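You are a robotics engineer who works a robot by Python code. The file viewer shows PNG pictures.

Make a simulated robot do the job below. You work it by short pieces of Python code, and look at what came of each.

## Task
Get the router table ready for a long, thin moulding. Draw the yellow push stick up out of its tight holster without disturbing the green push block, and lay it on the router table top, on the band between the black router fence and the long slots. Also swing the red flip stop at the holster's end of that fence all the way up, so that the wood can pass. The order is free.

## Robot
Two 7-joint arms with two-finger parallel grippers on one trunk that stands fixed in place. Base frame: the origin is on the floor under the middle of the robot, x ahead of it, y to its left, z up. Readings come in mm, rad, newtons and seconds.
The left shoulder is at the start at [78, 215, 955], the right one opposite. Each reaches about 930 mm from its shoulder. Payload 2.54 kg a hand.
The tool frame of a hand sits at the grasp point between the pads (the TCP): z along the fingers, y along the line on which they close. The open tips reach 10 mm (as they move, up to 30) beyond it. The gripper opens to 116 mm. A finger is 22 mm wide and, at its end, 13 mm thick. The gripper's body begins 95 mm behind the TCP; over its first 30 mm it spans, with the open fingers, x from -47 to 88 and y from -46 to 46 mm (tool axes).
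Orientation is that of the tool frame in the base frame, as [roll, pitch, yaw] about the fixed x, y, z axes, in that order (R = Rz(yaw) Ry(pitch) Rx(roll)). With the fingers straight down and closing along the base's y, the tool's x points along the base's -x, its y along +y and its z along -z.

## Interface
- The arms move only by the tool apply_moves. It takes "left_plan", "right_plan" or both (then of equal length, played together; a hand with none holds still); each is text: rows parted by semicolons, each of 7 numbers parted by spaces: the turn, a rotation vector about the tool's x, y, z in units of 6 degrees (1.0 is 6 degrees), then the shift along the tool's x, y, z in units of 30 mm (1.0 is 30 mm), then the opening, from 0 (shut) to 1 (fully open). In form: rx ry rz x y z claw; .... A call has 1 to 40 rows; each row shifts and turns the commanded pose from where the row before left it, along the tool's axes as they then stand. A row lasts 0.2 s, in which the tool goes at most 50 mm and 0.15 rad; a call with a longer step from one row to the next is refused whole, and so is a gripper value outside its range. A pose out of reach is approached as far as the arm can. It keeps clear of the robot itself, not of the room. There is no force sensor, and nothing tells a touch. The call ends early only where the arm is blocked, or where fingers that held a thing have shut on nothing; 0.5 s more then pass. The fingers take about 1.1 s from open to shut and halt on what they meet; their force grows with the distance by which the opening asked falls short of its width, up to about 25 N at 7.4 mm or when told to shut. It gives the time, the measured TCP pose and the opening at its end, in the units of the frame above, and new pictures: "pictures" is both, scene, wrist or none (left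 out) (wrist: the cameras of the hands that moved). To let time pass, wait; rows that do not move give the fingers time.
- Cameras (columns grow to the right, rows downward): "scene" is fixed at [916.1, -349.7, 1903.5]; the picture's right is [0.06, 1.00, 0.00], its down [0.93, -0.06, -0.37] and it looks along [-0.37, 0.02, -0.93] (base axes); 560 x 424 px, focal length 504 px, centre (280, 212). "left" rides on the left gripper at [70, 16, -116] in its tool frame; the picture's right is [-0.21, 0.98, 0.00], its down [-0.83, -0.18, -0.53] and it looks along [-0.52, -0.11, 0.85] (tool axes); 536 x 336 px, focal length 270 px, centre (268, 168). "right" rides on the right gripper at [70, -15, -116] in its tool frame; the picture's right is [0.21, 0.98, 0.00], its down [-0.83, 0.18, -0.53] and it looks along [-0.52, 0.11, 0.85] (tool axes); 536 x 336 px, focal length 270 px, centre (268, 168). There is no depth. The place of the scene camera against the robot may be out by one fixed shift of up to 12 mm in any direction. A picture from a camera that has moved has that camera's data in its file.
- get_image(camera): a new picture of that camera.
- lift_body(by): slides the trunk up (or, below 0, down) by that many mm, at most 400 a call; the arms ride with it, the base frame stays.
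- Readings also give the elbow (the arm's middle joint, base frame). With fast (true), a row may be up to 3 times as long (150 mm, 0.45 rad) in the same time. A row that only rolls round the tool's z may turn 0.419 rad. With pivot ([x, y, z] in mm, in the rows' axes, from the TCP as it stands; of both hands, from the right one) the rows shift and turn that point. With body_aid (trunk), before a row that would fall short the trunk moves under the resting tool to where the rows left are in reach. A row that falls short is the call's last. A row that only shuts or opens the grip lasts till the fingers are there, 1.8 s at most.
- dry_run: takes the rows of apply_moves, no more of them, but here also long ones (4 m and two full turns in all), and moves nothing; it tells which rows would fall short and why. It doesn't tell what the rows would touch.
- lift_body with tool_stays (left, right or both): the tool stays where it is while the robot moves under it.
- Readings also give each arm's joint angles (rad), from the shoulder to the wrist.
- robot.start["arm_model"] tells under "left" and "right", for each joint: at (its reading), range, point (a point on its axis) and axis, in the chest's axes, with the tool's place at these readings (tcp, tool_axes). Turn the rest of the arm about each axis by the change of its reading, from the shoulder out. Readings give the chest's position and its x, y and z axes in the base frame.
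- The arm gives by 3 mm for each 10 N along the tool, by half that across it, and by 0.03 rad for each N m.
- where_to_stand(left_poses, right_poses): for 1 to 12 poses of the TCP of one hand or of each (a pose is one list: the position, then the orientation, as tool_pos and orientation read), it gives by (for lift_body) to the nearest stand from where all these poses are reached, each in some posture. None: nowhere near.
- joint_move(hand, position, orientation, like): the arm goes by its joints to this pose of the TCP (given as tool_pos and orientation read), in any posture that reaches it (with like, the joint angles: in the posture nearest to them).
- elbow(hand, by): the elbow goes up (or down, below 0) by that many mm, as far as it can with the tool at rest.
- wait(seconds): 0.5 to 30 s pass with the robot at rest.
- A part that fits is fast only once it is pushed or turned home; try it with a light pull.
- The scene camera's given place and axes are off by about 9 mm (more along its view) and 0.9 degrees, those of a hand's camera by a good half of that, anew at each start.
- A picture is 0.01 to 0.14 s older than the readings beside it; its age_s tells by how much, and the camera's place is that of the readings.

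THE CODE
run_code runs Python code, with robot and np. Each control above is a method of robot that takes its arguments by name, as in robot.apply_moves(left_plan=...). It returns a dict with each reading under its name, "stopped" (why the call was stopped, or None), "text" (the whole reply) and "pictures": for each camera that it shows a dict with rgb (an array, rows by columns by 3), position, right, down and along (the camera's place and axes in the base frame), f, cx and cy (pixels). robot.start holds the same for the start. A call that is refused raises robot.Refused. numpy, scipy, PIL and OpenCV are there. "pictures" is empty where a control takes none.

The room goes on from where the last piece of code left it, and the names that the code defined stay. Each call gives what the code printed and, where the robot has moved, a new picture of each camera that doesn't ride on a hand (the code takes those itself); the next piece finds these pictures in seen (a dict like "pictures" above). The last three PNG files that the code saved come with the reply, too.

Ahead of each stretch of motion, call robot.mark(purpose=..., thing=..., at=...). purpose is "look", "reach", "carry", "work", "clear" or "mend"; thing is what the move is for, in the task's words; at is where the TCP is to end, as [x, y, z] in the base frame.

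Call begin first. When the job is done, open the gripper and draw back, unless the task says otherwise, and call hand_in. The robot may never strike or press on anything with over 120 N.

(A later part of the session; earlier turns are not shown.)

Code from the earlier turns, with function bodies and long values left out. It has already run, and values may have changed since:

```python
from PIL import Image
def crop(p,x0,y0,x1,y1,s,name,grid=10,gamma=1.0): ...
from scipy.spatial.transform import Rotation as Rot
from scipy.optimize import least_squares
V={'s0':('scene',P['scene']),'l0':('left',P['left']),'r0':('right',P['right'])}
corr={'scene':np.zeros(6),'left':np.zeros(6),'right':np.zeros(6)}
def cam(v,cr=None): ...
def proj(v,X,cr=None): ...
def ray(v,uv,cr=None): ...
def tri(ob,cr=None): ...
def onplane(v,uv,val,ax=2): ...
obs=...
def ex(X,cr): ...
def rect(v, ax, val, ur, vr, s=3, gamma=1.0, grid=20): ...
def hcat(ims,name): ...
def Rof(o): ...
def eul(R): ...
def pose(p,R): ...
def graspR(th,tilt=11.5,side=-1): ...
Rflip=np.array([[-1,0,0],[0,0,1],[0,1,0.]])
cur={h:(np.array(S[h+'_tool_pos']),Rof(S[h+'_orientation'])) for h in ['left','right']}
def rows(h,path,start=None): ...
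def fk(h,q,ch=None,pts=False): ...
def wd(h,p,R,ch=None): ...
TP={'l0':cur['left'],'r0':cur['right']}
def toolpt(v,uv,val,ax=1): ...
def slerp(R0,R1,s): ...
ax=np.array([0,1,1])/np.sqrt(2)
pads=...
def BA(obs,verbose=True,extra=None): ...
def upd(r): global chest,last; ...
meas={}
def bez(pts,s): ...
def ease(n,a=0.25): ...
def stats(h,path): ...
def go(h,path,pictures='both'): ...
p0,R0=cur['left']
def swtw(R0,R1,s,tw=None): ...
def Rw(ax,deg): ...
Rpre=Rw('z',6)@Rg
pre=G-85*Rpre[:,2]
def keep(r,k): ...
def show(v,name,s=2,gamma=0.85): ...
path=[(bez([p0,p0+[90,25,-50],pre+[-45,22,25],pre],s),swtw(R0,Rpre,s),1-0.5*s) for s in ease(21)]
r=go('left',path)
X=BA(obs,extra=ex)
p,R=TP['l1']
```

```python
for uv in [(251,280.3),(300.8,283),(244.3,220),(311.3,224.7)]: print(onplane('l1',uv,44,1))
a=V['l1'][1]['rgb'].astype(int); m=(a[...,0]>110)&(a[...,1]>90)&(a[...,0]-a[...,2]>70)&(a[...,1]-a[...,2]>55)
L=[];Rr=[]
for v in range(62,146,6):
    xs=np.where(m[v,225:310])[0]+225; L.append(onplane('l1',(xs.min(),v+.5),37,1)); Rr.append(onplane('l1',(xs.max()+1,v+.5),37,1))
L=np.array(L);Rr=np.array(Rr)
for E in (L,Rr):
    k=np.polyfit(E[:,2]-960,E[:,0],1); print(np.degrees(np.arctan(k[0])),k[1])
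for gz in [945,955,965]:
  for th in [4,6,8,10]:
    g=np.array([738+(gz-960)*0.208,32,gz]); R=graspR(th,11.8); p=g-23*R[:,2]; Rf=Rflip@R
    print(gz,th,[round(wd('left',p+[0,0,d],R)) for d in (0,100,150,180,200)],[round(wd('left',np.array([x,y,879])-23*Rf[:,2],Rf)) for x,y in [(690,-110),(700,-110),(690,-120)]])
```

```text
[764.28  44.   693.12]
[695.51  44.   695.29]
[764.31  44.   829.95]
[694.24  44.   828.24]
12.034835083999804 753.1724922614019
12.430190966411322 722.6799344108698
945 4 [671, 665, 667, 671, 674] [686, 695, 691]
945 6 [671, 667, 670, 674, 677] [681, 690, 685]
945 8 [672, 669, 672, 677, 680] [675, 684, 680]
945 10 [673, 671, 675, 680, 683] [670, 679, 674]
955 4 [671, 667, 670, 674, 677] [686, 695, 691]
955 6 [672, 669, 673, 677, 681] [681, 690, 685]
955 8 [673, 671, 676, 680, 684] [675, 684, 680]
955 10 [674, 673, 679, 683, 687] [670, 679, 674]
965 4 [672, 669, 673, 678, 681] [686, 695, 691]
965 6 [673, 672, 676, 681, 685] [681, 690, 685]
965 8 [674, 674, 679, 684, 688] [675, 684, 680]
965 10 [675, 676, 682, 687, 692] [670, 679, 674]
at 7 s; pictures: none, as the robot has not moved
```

```python
G=np.array([736.7,31.7,950.]); Rg=graspR(10,12.2); pg=G-22.5*Rg[:,2]
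p0,R0=cur['left']
path=[(p0+(pg-p0)*s,slerp(R0,Rg,s),0.5-0.08*s) for s in ease(7,0.35)]+[(pg,Rg,0.42),(pg,Rg,0)]
stats('left',path); print(robot.dry_run(left_plan=rows('left',path+[(pg+[0,0,165],Rg,0)]))['text'])
robot.mark(purpose='reach',thing='yellow push stick',at=[float(a) for a in pg])
r=go('left',path); keep(r,2); show('l2','a.png')
hcat([crop(V['s2'][1],440,265,540,345,7,None),crop(V['r2'][1],315,225,425,336,6,None)],'b.png')
```

```text
rows 9 max step 14.1 max turn 0.023 max wrist 674.2
every row is in reach
t: 9.1
left_tool_pos: [737.2, 54.3, 953.1]
left_orientation: [2.243, -1.293, -0.69]
left_opening: 29.9
left_joint angles: [1.51, 0.384, -1.662, 0.569, -0.093, 1.405, -1.435]
left_elbow: [411.0, 329.0, 1031.1]
right_tool_pos: [349.3, -208.7, 1160.2]
right_orientation: [3.141, 0.0, -3.142]
right_opening: 116.0
right_joint angles: [-0.091, 2.395, 0.815, 1.883, -0.569, 1.756, -2.323]
right_elbow: [115.5, -439.3, 1316.8]
left joints allow a turn about the tool's z of: [1.571, -4.538]
trunk travel left (down, up): [-288.0, 1.0]
chest position: [48.2, -0.1, 1052.2]
chest axes: [[1.0, 0.0, 0.0], [0.0, 1.0, 0.0], [0.0, 0.0, 1.0]]
stopped None err [-0.33  0.44 -0.72] [0.07 0.19 0.06]
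at 9 s; pictures: scene, a.png, b.png
```

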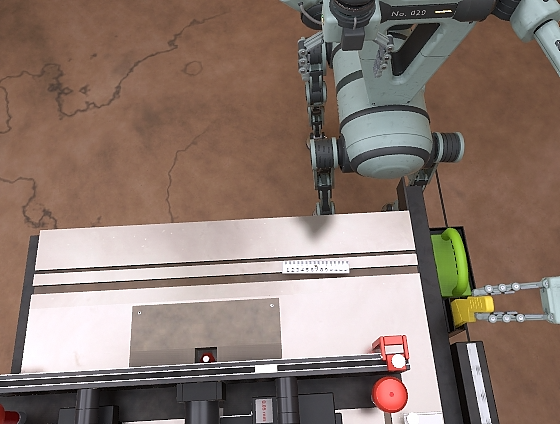

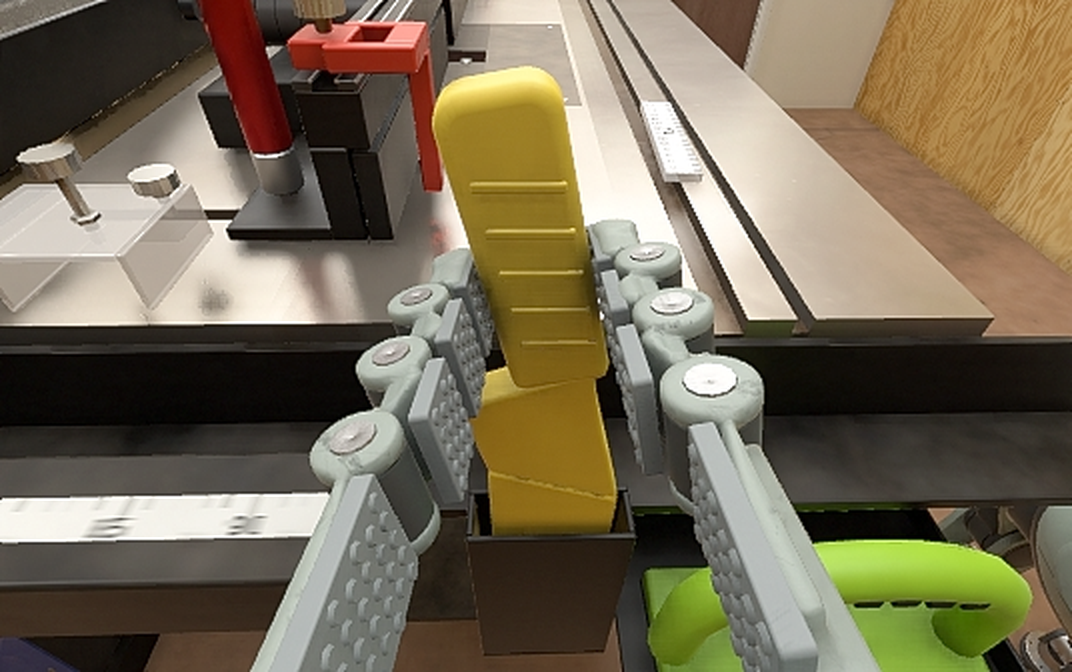

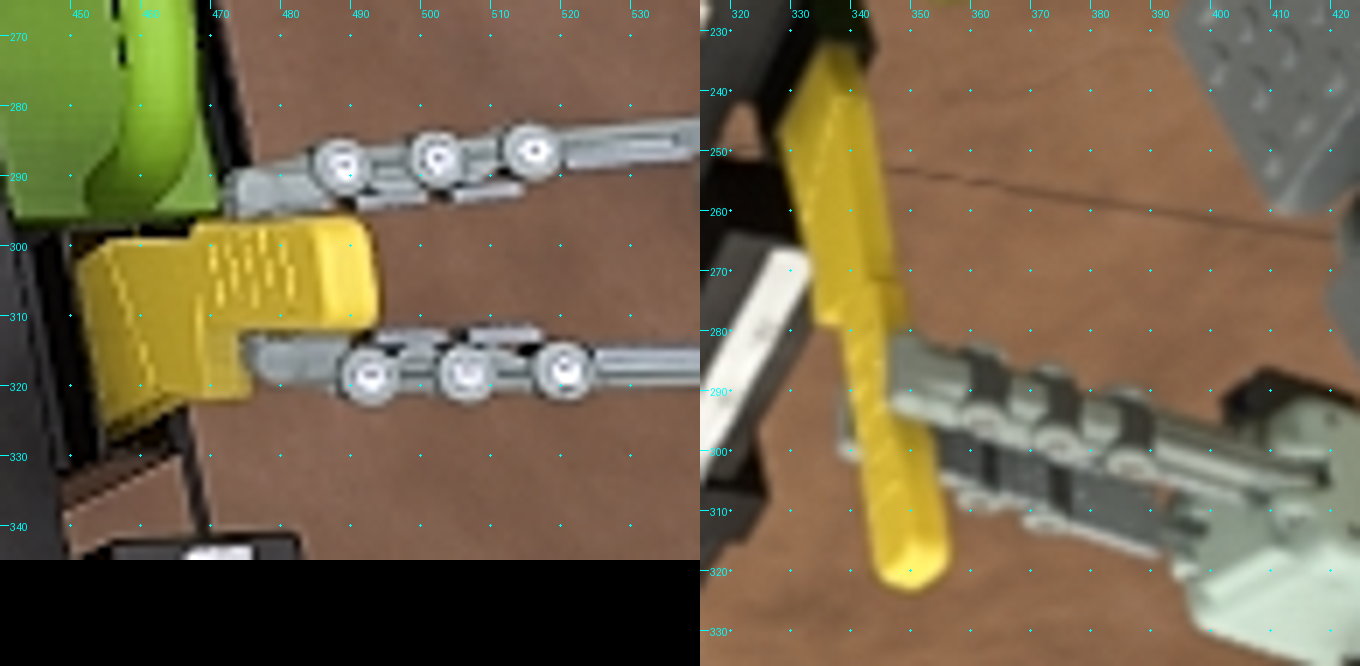

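```python
robot.mark(purpose='work',thing='yellow push stick',at=[float(a) for a in pg+[0,0,155]])
path=[(pg+np.array([0,0,40])*s,Rg,0) for s in ease(8,0.35)]
r=go('left',path); keep(r,3); show('l3','a.png')
hcat([crop(V['s3'][1],440,265,540,345,7,None),crop(V['r3'][1],315,225,425,336,6,None)],'b.png')
```

```text
t: 11.0
left_tool_pos: [737.8, 55.0, 994.1]
left_orientation: [2.248, -1.29, -0.691]
left_opening: 29.9
left_joint angles: [1.567, 0.403, -1.648, 0.604, -0.105, 1.4, -1.37]
left_elbow: [406.8, 331.6, 1048.5]
right_tool_pos: [349.4, -208.6, 1160.1]
right_orientation: [3.141, 0.0, -3.142]
right_opening: 116.0
right_joint angles: [-0.091, 2.395, 0.815, 1.883, -0.569, 1.756, -2.323]
right_elbow: [115.5, -439.3, 1316.8]
left joints allow a turn about the tool's z of: [1.745, -4.538]
trunk travel left (down, up): [-288.0, 1.0]
chest position: [48.3, -0.1, 1052.2]
chest axes: [[1.0, 0.0, -0.0001], [0.0, 1.0, 0.0], [0.0001, 0.0, 1.0]]
stopped None err [0.27 1.14 0.28] [0.24 0.27 0.28]
at 11 s; pictures: scene, a.png, b.png
```

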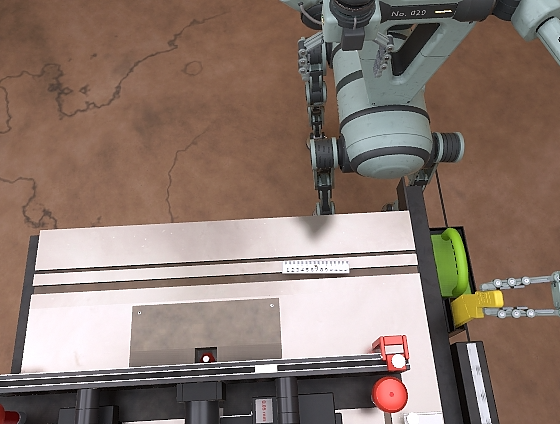

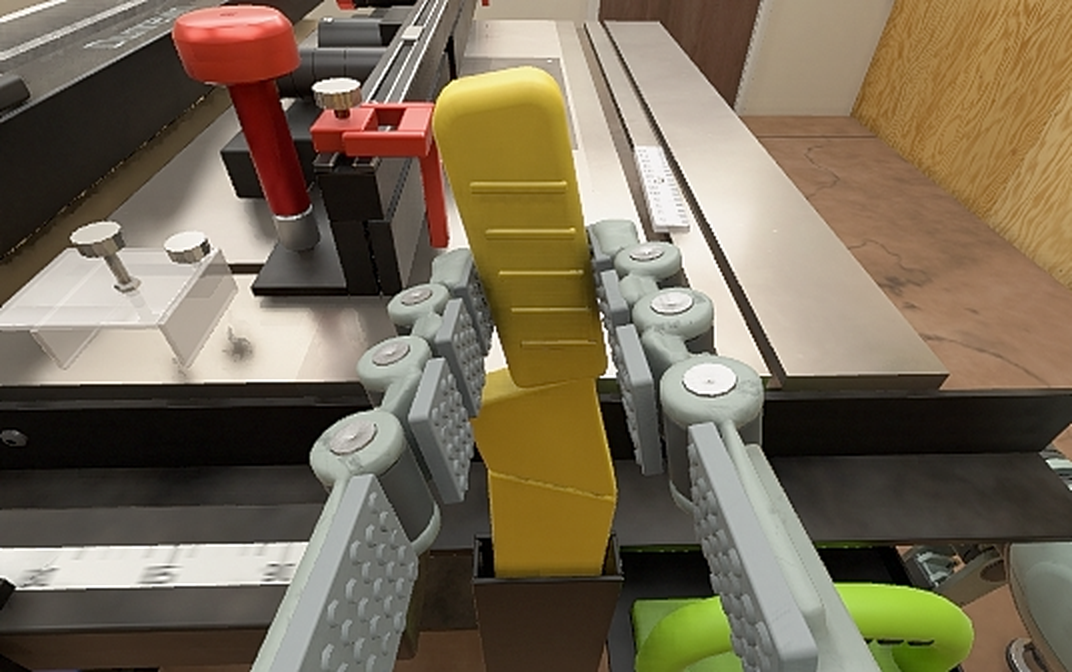

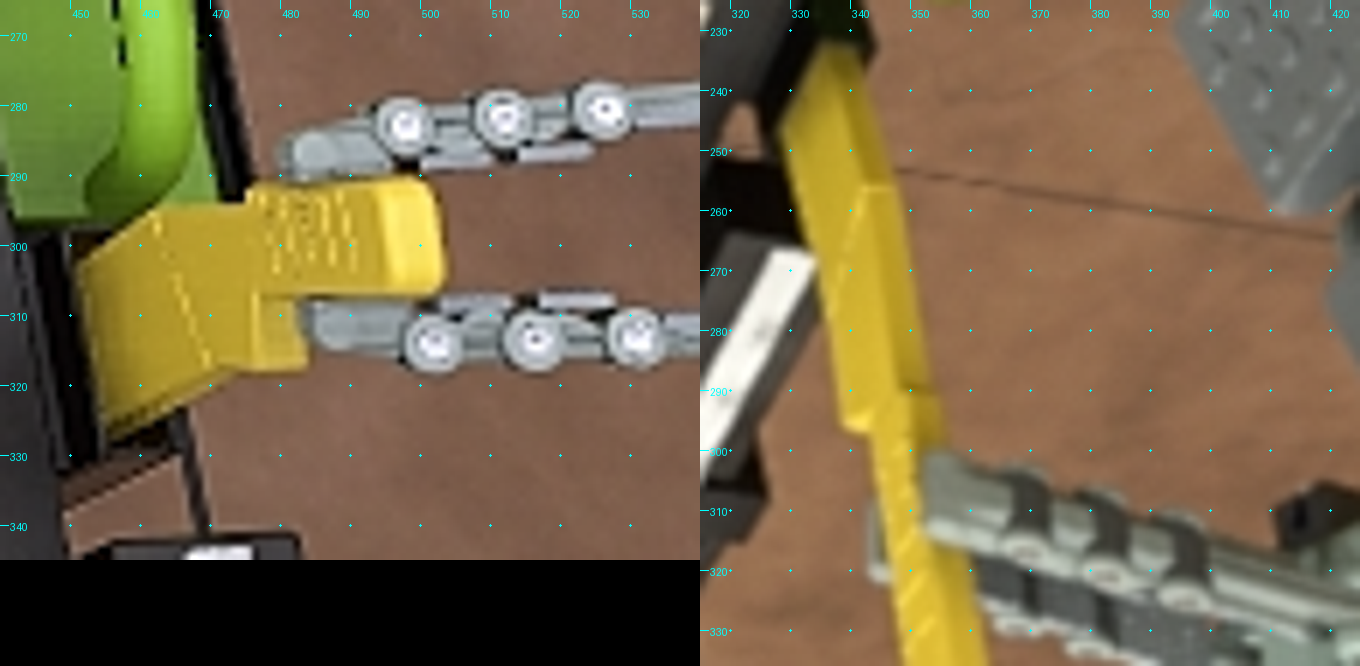

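```python
p0=cur['left'][0]
path=[(p0+np.array([0,0,120])*s,Rg,0) for s in ease(12,0.3)]
stats('left',path); t=robot.dry_run(left_plan=rows('left',path))['text']; print(t)
if t.startswith('every'):
    robot.mark(purpose='work',thing='yellow push stick',at=[float(a) for a in path[-1][0]])
    r=go('left',path); keep(r,4); show('l4','a.png')
    hcat([crop(V['s4'][1],440,255,560,345,6,None),crop(V['r4'][1],305,205,415,336,6,None)],'b.png')
    hcat([rect('l4',1,39,(670,800),(800,1180),3,0.6,10),rect('s4',1,26,(670,800),(800,1180),3,0.6,10),rect('r4',1,26,(670,800),(800,1180),3,0.6,10)],'c.png')
```

```text
rows 12 max step 14.2 max turn 0.0 max wrist 679.2
every row is in reach
t: 13.9
left_tool_pos: [736.9, 54.3, 1114.8]
left_orientation: [2.246, -1.292, -0.691]
left_opening: 29.9
left_joint angles: [1.733, 0.346, -1.604, 0.492, -0.134, 1.485, -1.19]
left_elbow: [408.9, 314.7, 1104.0]
right_tool_pos: [349.4, -208.6, 1160.1]
right_orientation: [3.141, 0.0, -3.142]
right_opening: 116.0
right_joint angles: [-0.091, 2.395, 0.815, 1.883, -0.569, 1.756, -2.323]
right_elbow: [115.5, -439.3, 1316.8]
left joints allow a turn about the tool's z of: [1.92, -4.363]
trunk travel left (down, up): [-288.0, 1.0]
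chest position: [48.3, -0.1, 1052.2]
chest axes: [[1.0, 0.0, -0.0002], [0.0, 1.0, 0.0], [0.0002, 0.0, 1.0]]
stopped None err [-0.63  0.44  0.98] [0.14 0.2  0.17]
at 14 s; pictures: scene, a.png, b.png, c.png
```

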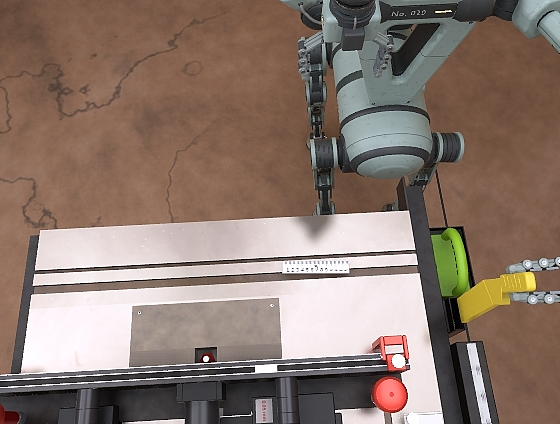

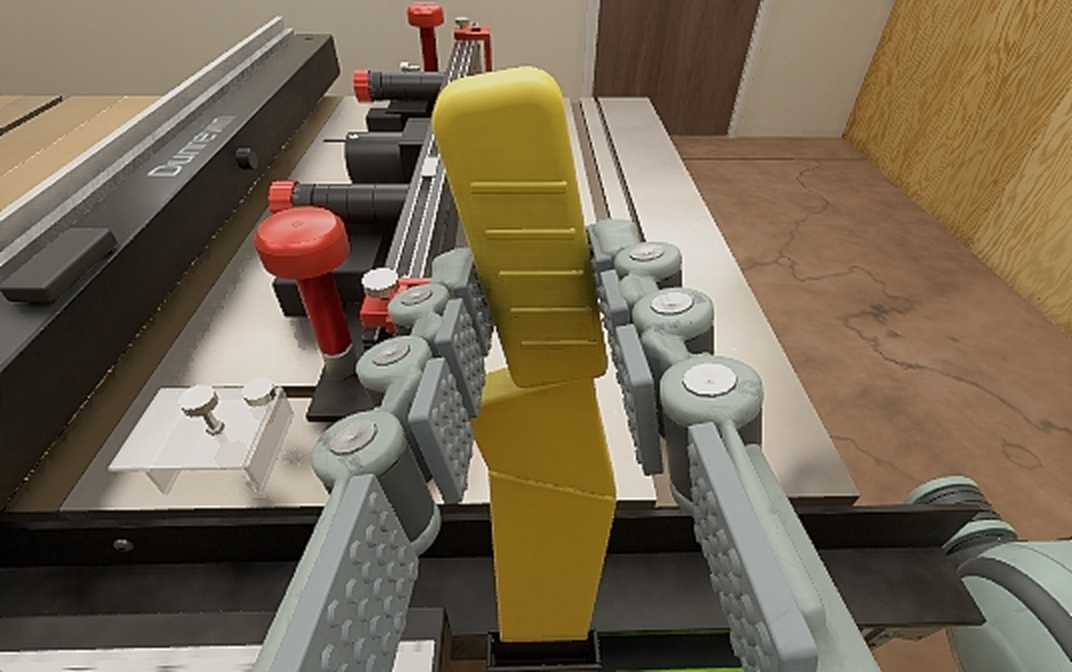

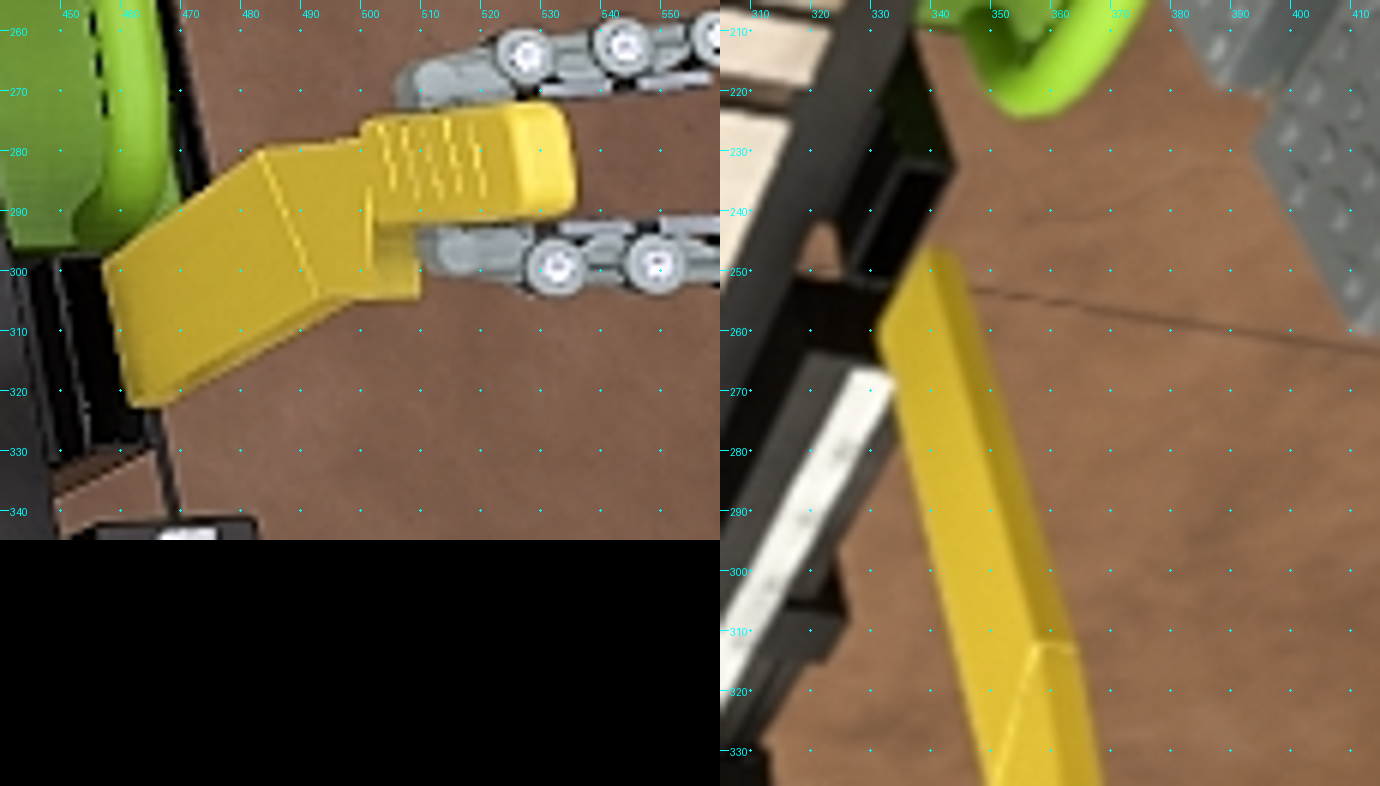

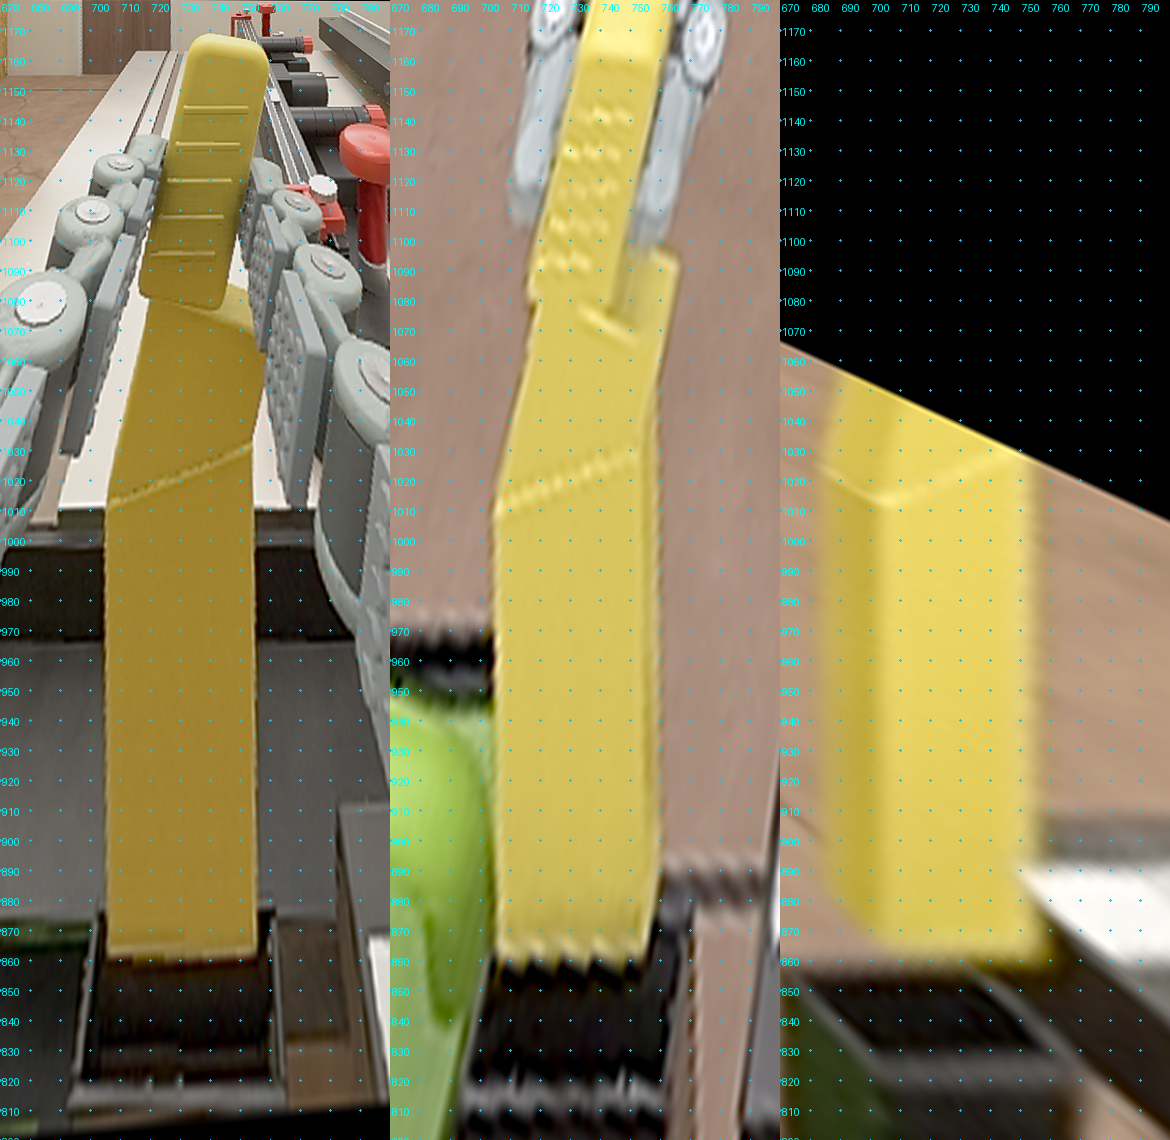

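```python
G1=G+[0,0,160]; Gf=np.array([690,-138,879.]); Qf=Rw('z',2)@Rflip
corners=np.array([[x,y,z] for x in (-31,19) for y in (-7,7) for z in (-250,-90)]+[[x,y,54] for x in (-4,25) for y in(-8,8)])
path=[]
for s in ease(30,0.22):
    Q=Rw('z',2*s)@Rot.from_rotvec(ax*np.pi*s).as_matrix(); R=Q@Rg
    g=G1+(Gf-G1)*s; g[1]=G1[1]+(Gf[1]-G1[1])*s**1.4
    g[2]=bez([[860],[945],[925],[900]],s)[0]+250*np.cos(np.pi*s/2)**2
    p=g-22.5*R[:,2]; path.append((p,R,0)); C=corners@Q.T+g
    print(round(s,2),p,C[C[:,2].argmin()],round(wd('left',p,R)))
Rf=Qf@Rg; pf=Gf-22.5*Rf[:,2]
stats('left',path); t=robot.dry_run(left_plan=rows('left',path+[(pf,Rf,0)]))['text']; print(t,wd('left',pf,Rf))
print('green top',tri({'l1':(385,232),'l0':(269.5,125)}))
```

```text
0.0 [ 737.24   53.81 1114.63] [753.8   24.78 860.68] 678
0.01 [ 736.38   53.49 1116.95] [748.1   24.77 862.7 ] 673
0.03 [ 734.96   52.67 1120.44] [738.58  24.22 865.92] 665
0.05 [ 732.96   51.14 1124.56] [725.23  22.57 870.15] 654
0.08 [ 730.4    48.69 1128.57] [708.16  19.09 875.12] 640
0.12 [ 727.31   45.09 1131.52] [687.59  12.93 880.54] 623
0.16 [ 723.71   40.12 1132.38] [664.02   3.13 886.06] 603
0.2 [ 720.17   34.41 1130.47] [641.29  -9.41 890.75] 584
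0.24 [ 716.75   28.1  1125.96] [620.14 -24.36 894.61] 566
0.29 [ 713.48   21.25 1119.07] [600.94 -41.49 897.71] 550
0.33 [ 710.39   13.93 1110.07] [583.99 -60.56 900.12] 536
0.37 [ 707.5     6.17 1099.22] [569.57 -81.3  901.92] 525
0.41 [ 704.82   -1.97 1086.83] [ 557.91 -103.44  903.18] 518
0.46 [ 702.37  -10.46 1073.2 ] [ 549.2  -126.66  903.95] 513
0.5 [ 700.15  -19.26 1058.65] [ 543.56 -150.65  904.31] 512
0.54 [ 698.16  -28.33 1043.52] [ 541.05 -175.1   904.32] 514
0.59 [ 696.42  -37.63 1028.12] [ 541.7  -199.69  904.01] 519
0.63 [ 694.9   -47.13 1012.77] [ 545.45 -224.1   903.44] 528
0.67 [693.6  -56.79 997.78] [ 552.21 -248.01  902.66] 540
0.71 [692.52 -66.6  983.46] [ 561.82 -271.14  901.71] 554
0.76 [691.63 -76.51 970.06] [ 574.07 -293.22  900.61] 570
0.8 [690.91 -86.51 957.85] [ 588.7  -313.98  899.41] 588
0.84 [690.33 -96.58 947.05] [ 605.42 -333.22  898.12] 608
0.88 [ 689.89 -106.53  937.98] [ 623.59 -350.49  896.8 ] 628
0.92 [ 689.58 -114.98  931.64] [ 640.03 -363.68  895.65] 645
0.95 [ 689.37 -121.9   927.42] [ 654.03 -373.46  894.7 ] 659
0.97 [ 689.22 -127.28  924.76] [668.6  -76.38 893.21] 670
0.99 [ 689.12 -131.13  923.2 ] [665.54 -81.07 892.38] 677
1.0 [ 689.06 -133.44  922.4 ] [663.73 -83.94 892.07] 682
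1.0 [ 689.04 -134.21  922.16] [692.11 -83.89 892.  ] 683
rows 30 max step 18.1 max turn 0.135 max wrist 683.4
every row is in reach 680.5604819869682
green top [603.2   47.75 805.51]
at 14 s; pictures: scene
```

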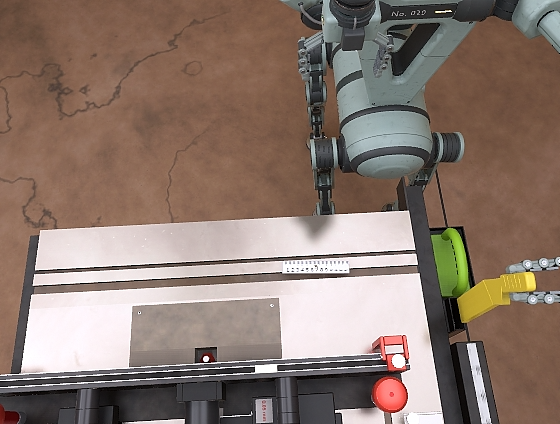

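```python
Gh=Gf+[-2,10,28]; path=[]
for s in ease(30,0.22):
    Q=Rw('z',2*s)@Rot.from_rotvec(ax*np.pi*s).as_matrix(); R=Q@Rg
    g=G1+(Gh-G1)*s; g[1]=G1[1]+(Gh[1]-G1[1])*s**1.4
    g[2]=bez([[860],[925],[950],[1000],[Gh[2]]],s)[0]+250*np.cos(np.pi*s/2)**2
    p=g-22.5*R[:,2]; path.append((p,R,0)); C=corners@Q.T+g
    if len(path)%3==0: print(round(s,2),p,C[C[:,2].argmin()])
stats('left',path); t=robot.dry_run(left_plan=rows('left',path+[(pf,Rf,0)]))['text']; print(t)
if t.startswith('every'):
    robot.mark(purpose='carry',thing='yellow push stick',at=[float(a) for a in pf])
    r=go('left',path); keep(r,5); show('l5','a.png'); show('r5','b.png'); crop(V['s5'][1],240,220,480,380,5,'c.png',grid=20)
```

```text
0.03 [ 734.9    52.74 1120.65] [738.52  24.29 866.13]
0.12 [ 727.07   45.58 1133.33] [687.36  13.42 882.35]
0.24 [ 716.26   29.48 1133.13] [619.66 -22.97 901.78]
0.37 [ 706.76    8.67 1115.23] [568.82 -78.8  917.93]
0.5 [ 699.15  -15.47 1085.34] [ 542.56 -146.86  931.  ]
0.63 [ 693.64  -41.91 1048.88] [ 544.2  -218.88  939.55]
0.76 [ 690.11  -69.75 1009.73] [ 572.55 -286.46  940.28]
0.88 [688.12 -98.12 969.31] [ 621.82 -342.08  928.12]
0.97 [ 687.28 -117.69  939.71] [666.66 -66.79 908.15]
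1.0 [ 687.04 -124.21  929.16] [690.11 -73.89 899.  ]
rows 30 max step 16.5 max turn 0.135 max wrist 678.2
every row is in reach
t: 20.1
left_tool_pos: [687.2, -124.6, 929.0]
left_orientation: [3.14, 0.177, 1.815]
left_opening: 29.9
left_joint angles: [1.932, -0.265, -2.264, 0.52, -0.611, 1.396, 2.443]
left_elbow: [396.1, 106.2, 1156.4]
right_tool_pos: [349.6, -208.9, 1160.2]
right_orientation: [3.141, 0.0, -3.142]
right_opening: 116.0
right_joint angles: [-0.091, 2.396, 0.815, 1.881, -0.569, 1.758, -2.325]
right_elbow: [115.5, -439.3, 1316.8]
left joints allow a turn about the tool's z of: [5.411, -0.524]
trunk travel left (down, up): [-288.0, 1.0]
chest position: [48.2, 0.1, 1051.4]
chest axes: [[1.0, 0.0, -0.0002], [0.0, 1.0, 0.0002], [0.0002, -0.0002, 1.0]]
stopped None err [ 0.16 -0.39 -0.16] [-0.12 -0.12 -0.19]
at 20 s; pictures: scene, a.png, b.png, c.png
```

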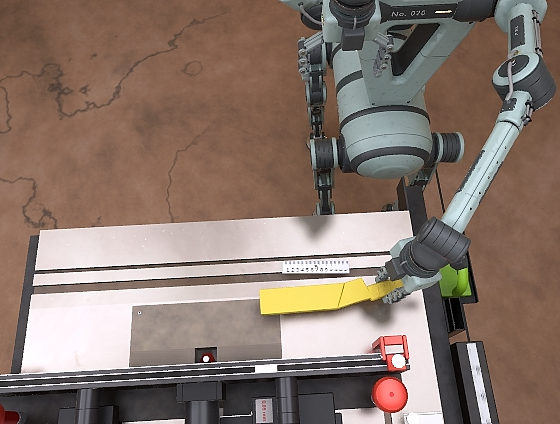

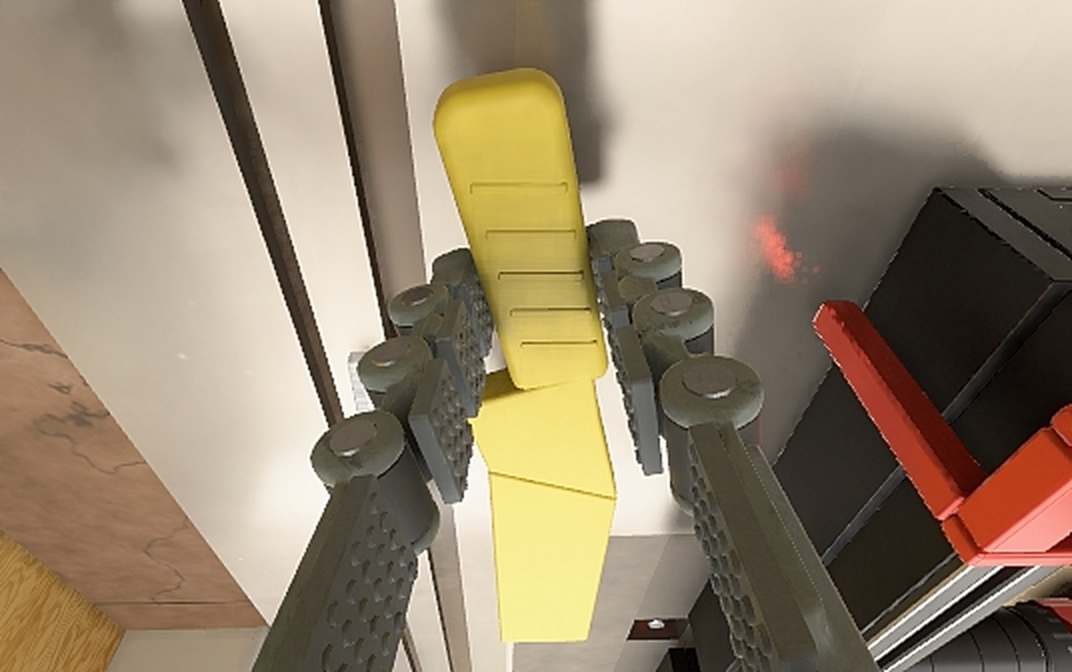

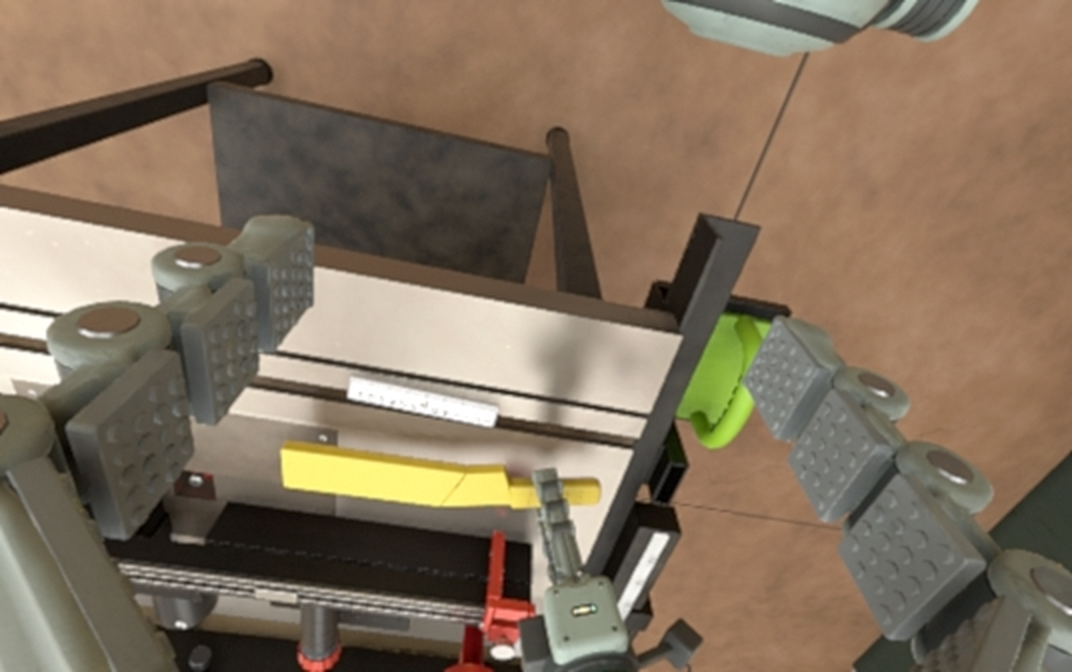

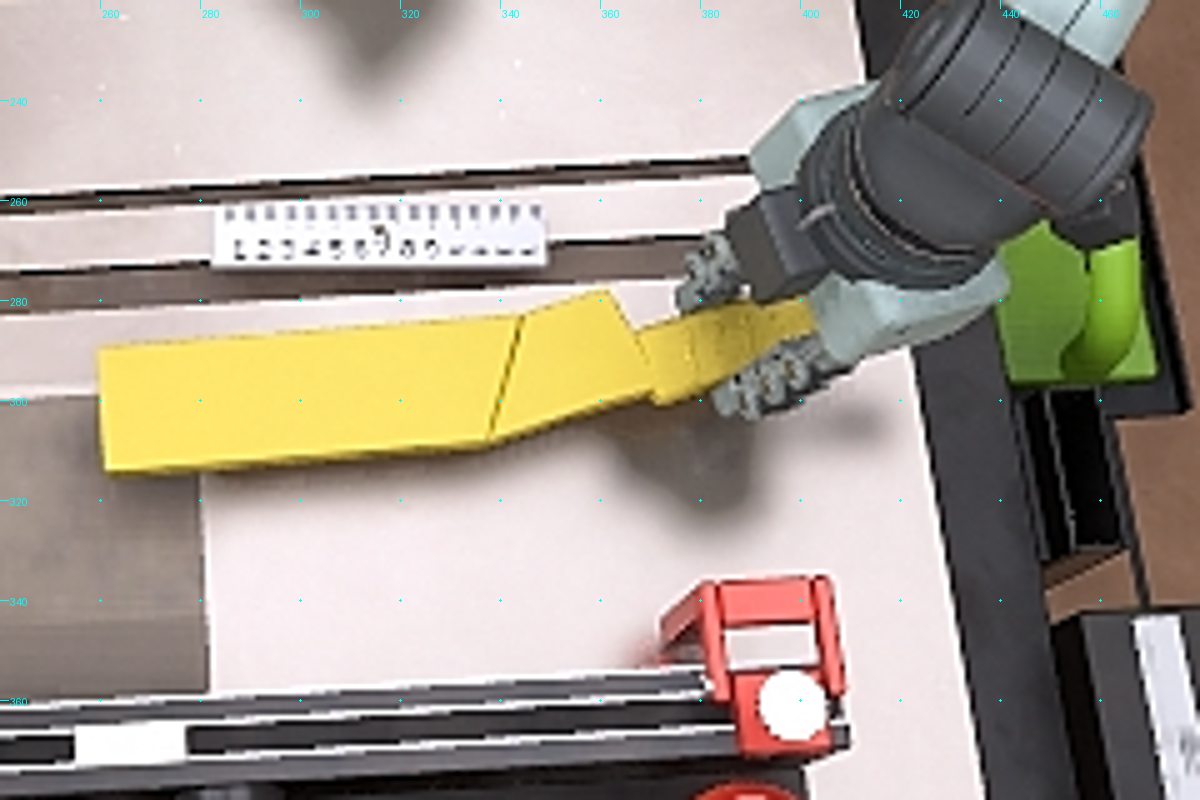

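```python
crop(V['l5'][1],386,80,536,300,5,'a.png',gamma=0.7)
hcat([crop(V['l2'][1],130,0,240,130,7,None,gamma=0.7),crop(V['l3'][1],140,30,240,160,7,None,gamma=0.7)],'b.png')
hcat([crop(V['r5'][1],85,205,175,260,8,None),crop(V['l5'][1],240,255,350,336,7,None)],'c.png')
for n in ['fenceend','stoptip','stopNR','stopNL']: print(n,proj('l5',X[n]),proj('l2',X[n]),proj('l3',X[n]))
```

```text
fenceend [465.74  97.27] [194.94 117.48] [200.79 146.49]
stoptip [406.32 159.45] [220.92  91.68] [224.3  120.63]
stopNR [479.38 285.58] [212.41   9.48] [217.14  51.52]
stopNL [552.59 224.55] [205.73  22.55] [211.71  68.64]
at 20 s; pictures: a.png, b.png, c.png
```

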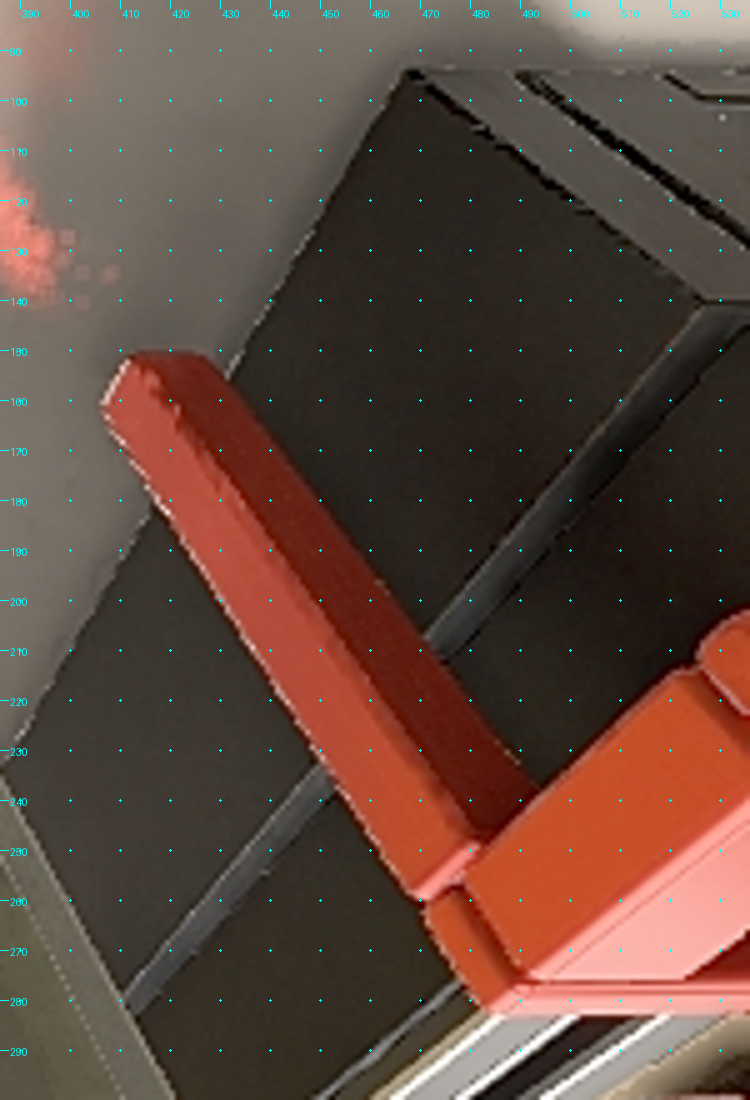

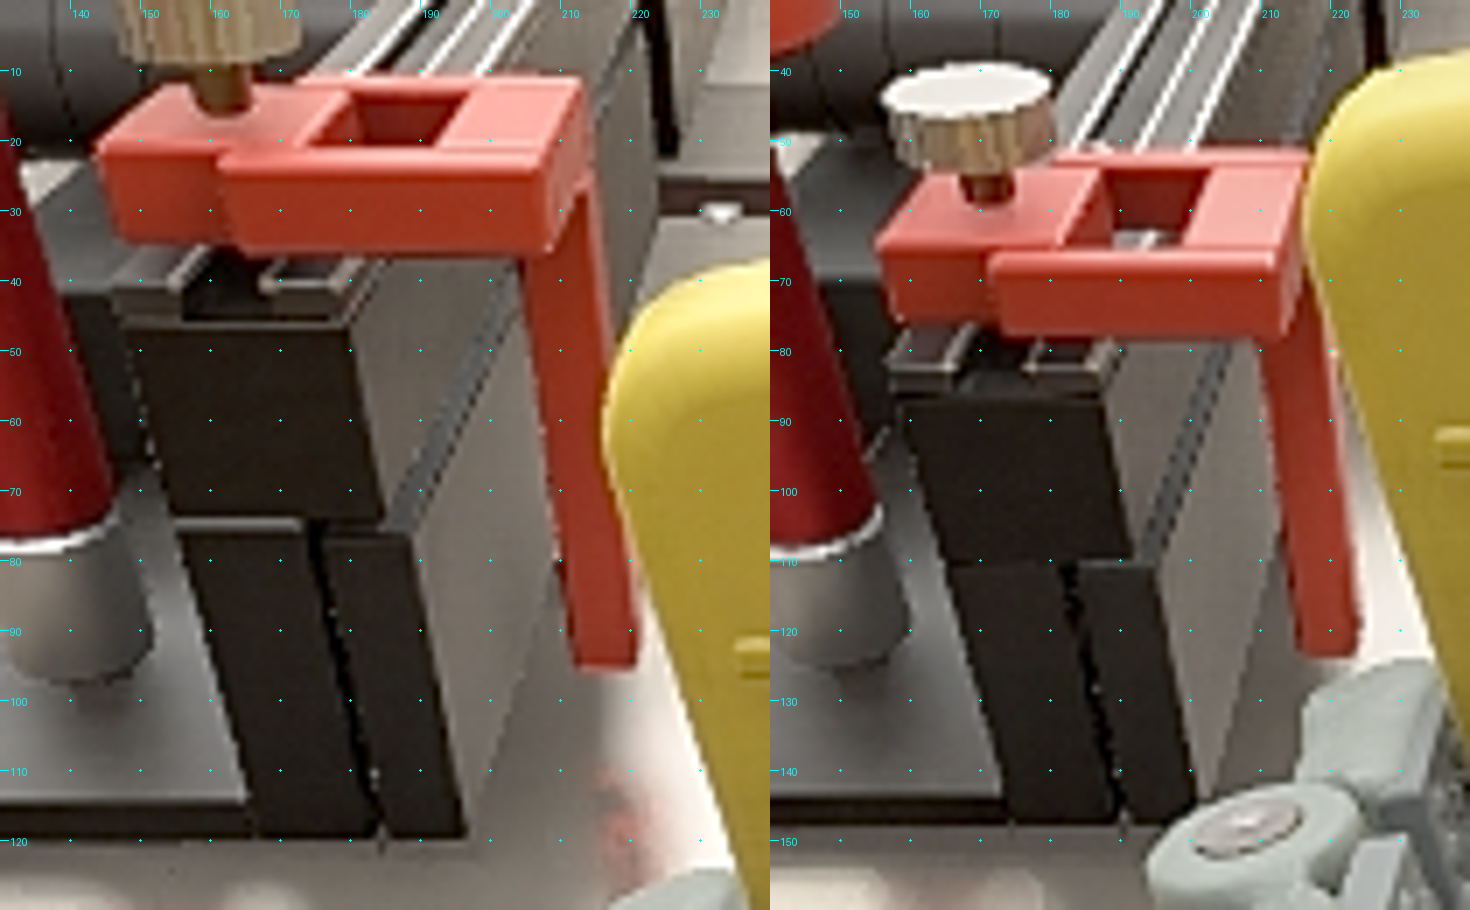

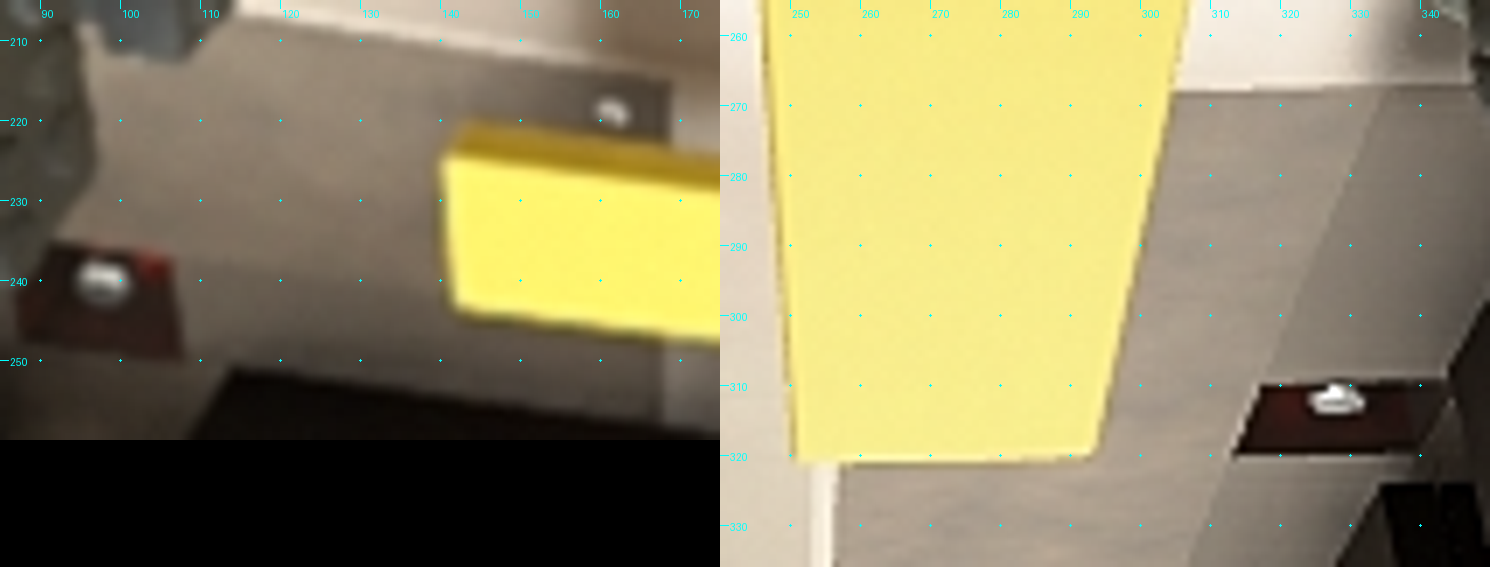

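```python
obs['fenceend'].update({'l5':(467,93.7),'l2':(196.7,119.3)})
obs['stopNR'].update({'l5':(483.5,283),'l2':(213,10.7)})
obs['stopNL'].update({'l2':(206.7,23.3),'l3':(212,68)}); del obs['stopNL']['l0']
obs['knob']['l3']=(168,42.5)
obs['armA']={'l5':(412,150),'l2':(220.7,95.3),'l3':(223.7,123.8)}
obs['armB']={'l5':(427,150.3),'l2':(212,95.3),'l3':(215.7,123.8)}
obs['bit']={'l5':(328,311.5),'r0':(97.7,240),'l2':(233,30),'l1':(260.3,31)}
obs['tipA']={'l5':(250.5,321.3),'r5':(140,224.3),'s5':(259.5,290)}
obs['tipB']={'l5':(293.5,320.3),'r5':(141.5,243.7),'s5':(261,313.8)}
voff={}
_cam=cam
def cam(v,cr=None):
    o,R,f,cx,cy=_cam(v,cr); d=(cr or corr).get(v)
    return (o if d is None else o+d),R,f,cx,cy
def BA(obs,verbose=True,extra=None):
    names=list(obs); X0=np.array([tri(obs[n]) for n in names]); cs=['scene','left','right']
    vs=sorted({v for n in obs for v in obs[n] if v[0]!='s'}); nv=3*len(vs)
    sig={'scene':np.array([7,7,9,.011,.011,.011]),'left':np.array([3,3,4,.006,.006,.006]),'right':np.array([3,3,4,.006,.006,.006])}
    g0=np.array([10,-15,-22,-40,-48,-66, 62,62,62,62,62,62, 11,11,11.])
    def padres(g,cr):
        r=[]; cr={c:cr[c] for c in cs}
        for (v,sg),uvs in pads.items():
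            c,pic=V[v]; R=TP[v][1]; p=pic['position']-R@np.array([70,16 if c=='left' else -15,-116])
            Q=[]
            for k,uv in enumerate(uvs):
                i=2*(k//4)+(1 if k%4>=2 else 0); xs=[1,-1,-1,1][k%4]; Q.append(p+R@[xs*g[12+k//4],sg*g[6+i],g[i]])
            r+=list((proj(v,np.array(Q),cr)-np.array(uvs)).ravel())
        return np.array(r)
    def unpack(x):
        cr={c:x[6*i:6*i+6] for i,c in enumerate(cs)}; cr.update({v:x[33+3*i:36+3*i] for i,v in enumerate(vs)}); return cr,x[18:33],x[33+nv:].reshape(-1,3)
    def f(x):
        cr,g,X=unpack(x); r=[]
        for n,Xi in zip(names,X):
            for v,uv in obs[n].items(): r+=list((proj(v,Xi,cr)-uv)/0.5)
        for c in cs: r+=list(cr[c]/sig[c])
        r+=list(padres(g,cr)/1.0); r.append((g[0]-10)/1.5); r+=list(x[33:33+nv]/0.8)
        if extra: r+=list(extra(dict(zip(names,X)),cr))
        return np.array(r)
    s=least_squares(f,np.r_[np.concatenate([corr[c] for c in cs]),g0,np.zeros(nv),X0.ravel()],x_scale='jac',loss='soft_l1',f_scale=2)
    cr,g,Xs=unpack(s.x); corr.update(cr); X=dict(zip(names,Xs))
    if verbose:
        print('pads',g,padres(g,corr).std())
        for c in cr: print(c,corr[c][:3],np.degrees(corr[c][3:]))
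        for n in names: print(n,X[n],{v:list(np.round(proj(v,X[n])-uv,1).tolist()) for v,uv in obs[n].items()})
    return X
X=BA(obs,extra=ex)
for v in TP: print(v,TP[v][1].T@(V[v][1]['position']-TP[v][0]))
print('arm other side',onplane('l5',(405.7,161.5),X['armA'][0],0),'arm top',onplane('l5',(469,260.5),X['armA'][0],0),onplane('l5',(481,249),X['armA'][0],0))
print('side arm',[onplane('l2',uv,X['stopNL'][1],1) for uv in [(161.3,23),(164.3,36),(208,36.3)]],[onplane('l3',uv,X['stopNL'][1],1) for uv in [(171,67.5),(173,78),(213.3,78)]])
```

```text
pads [  9.53 -12.68 -19.81 -37.05 -43.99 -61.26  58.79  59.94  59.99  60.48  60.54  60.96  11.02  10.72  10.72] 0.5305181803589321
scene [ 6.62  2.92 11.06] [ 0.49 -0.52 -0.14]
left [-1.77  1.59  6.74] [ 0.05  0.21 -0.49]
right [-2.95 -0.49  4.94] [-0.17  0.03 -0.12]
l0 [-0.37  0.95 -0.09] []
l1 [-0.13 -0.28 -0.7 ] []
l2 [ 0.36 -0.14  0.68] []
l3 [-0.11 -0.03 -0.37] []
l5 [ 0.2  -0.65  0.26] []
r0 [ 0.06 -0.08  0.47] []
r5 [-0.02  0.23 -0.16] []
tabcorner [507.53 -44.66 869.6 ] {'s0': [0.1, -0.1], 'l0': [-0.1, -0.0], 'r0': [0.0, 0.4], 'l1': [0.1, -0.2]}
bandcorner [649.24 -44.7  869.9 ] {'s0': [-0.1, -0.3], 'l0': [0.4, -0.1], 'r0': [-0.4, 0.2]}
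slot1 [598.43 -44.93 870.18] {'s0': [0.3, 0.2], 'l0': [0.2, 0.1], 'r0': [-0.4, -1.0]}
knob [ 833.58 -140.06  988.43] {'s0': [0.1, 0.1], 'l0': [-0.0, -0.2], 'r0': [-0.1, -0.2], 'l1': [-0.3, -0.3], 'l3': [0.2, 0.1]}
sticktop [ 747.93   32.1  1000.96] {'s0': [-0.0, -0.1], 'l0': [0.1, -0.1], 'r0': [-0.2, 0.1]}
rulerA [ 642.74 -189.92  876.1 ] {'s0': [0.6, 0.1], 'r0': [-0.7, -0.0], 'l1': [0.2, 0.1]}
rulerB [ 635.38 -330.46  877.12] {'s0': [-0.1, -0.5], 'r0': [0.1, -0.3], 'l0': [0.2, 0.1], 'l1': [-0.5, -0.2]}
screw [ 699.32 -354.77  869.94] {'s0': [0.3, 0.0], 'r0': [-0.1, -0.3], 'l1': [-0.2, -0.1]}
plate [ 685.01 -339.77  869.95] {'s0': [0.0, -0.0], 'r0': [0.1, -0.3], 'l1': [-0.3, -0.2]}
stripA [794.74  51.13 849.03] {'s0': [-0.2, -0.1], 'l0': [0.2, 0.1]}
stripB [794.33  32.59 848.34] {'s0': [-0.2, 0.0], 'l0': [0.1, -0.2], 'r0': [0.1, 0.2]}
stopNR [ 788.42 -163.73  971.48] {'s0': [-0.5, 0.3], 'l0': [-0.2, 0.8], 'r0': [1.2, 1.2], 'l1': [0.3, 0.6], 'l5': [-0.1, -0.1], 'l2': [0.0, -0.0]}
stopNL [ 788.5  -117.11  971.27] {'s0': [-0.0, 0.1], 'r0': [-0.1, 0.5], 'l1': [0.3, 0.1], 'l2': [0.0, -0.1], 'l3': [-0.1, 0.1]}
fenceend [ 813.56 -115.3   872.61] {'l0': [-0.1, -0.6], 'r0': [0.6, -0.6], 'l1': [0.2, 0.1], 'l5': [0.1, 0.2], 'l2': [-0.3, -0.2]}
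railL [418.09  15.12 801.11] {'s0': [-0.9, 0.0], 'l0': [0.2, 0.0], 'r0': [0.3, 0.1]}
greenFL [679.3   96.09 762.48] {'s0': [0.2, 0.0], 'l0': [-0.1, -0.1]}
knob2 [949.01 -84.95 936.97] {'l0': [-0.2, 0.2], 'r0': [0.1, 0.0], 'l1': [0.0, 0.2]}
stoptip [ 788.41 -159.51  882.46] {'l0': [-0.6, -0.1], 'r0': [-0.3, -0.2], 's0': [0.9, 0.2]}
holFL [764.76  44.15 829.79] {'s0': [-0.3, -0.0], 'l0': [0.2, 0.3], 'l1': [0.1, 0.1]}
holNL [695.37  44.75 829.39] {'l0': [0.1, -0.8], 'l1': [-0.2, -0.2], 'r0': [0.0, 0.3]}
armA [ 788.63 -153.2   882.37] {'l5': [0.1, 0.0], 'l2': [0.1, 0.1], 'l3': [0.0, -0.1]}
armB [ 799.23 -153.09  882.59] {'l5': [-0.0, -0.0], 'l2': [0.0, 0.0], 'l3': [-0.1, -0.1]}
bit [ 796.77 -489.87  865.82] {'l5': [0.0, 0.1], 'r0': [-0.0, 0.1], 'l2': [0.0, -0.1], 'l1': [0.1, 0.4]}
tipA [ 675.9  -377.93  914.19] {'l5': [0.1, -0.1], 'r5': [0.1, 0.3], 's5': [-0.2, -0.5]}
tipB [ 724.87 -376.32  915.18] {'l5': [-0.1, 0.2], 'r5': [0.1, -0.3], 's5': [0.1, 0.4]}
l0 [  71.09   14.87 -116.31]
r0 [  67.69  -15.36 -116.41]
l1 [  71.59   14.82 -117.09]
r1 [  68.19  -14.86 -117.01]
l2 [  69.52   15.88 -116.14]
r2 [  68.19  -14.76 -116.91]
l3 [  70.3    17.13 -116.65]
r3 [  68.19  -14.86 -117.01]
l4 [  70.99   14.36 -115.49]
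r4 [  68.09  -14.86 -117.01]
l5 [  70.28   14.67 -115.66]
r5 [  68.19  -14.86 -117.01]
arm other side [ 788.63 -164.21  881.82] arm top [ 788.63 -164.01  959.72] [ 788.63 -153.17  959.72]
side arm [array([ 828.95, -117.11,  971.25]), array([ 828.91, -117.11,  960.37]), array([ 788.86, -117.11,  960.29])] [array([ 829.06, -117.11,  971.91]), array([ 829.48, -117.11,  961.04]), array([ 788.35, -117.11,  961.02])]
at 20 s; pictures: none, as the robot has not moved
```

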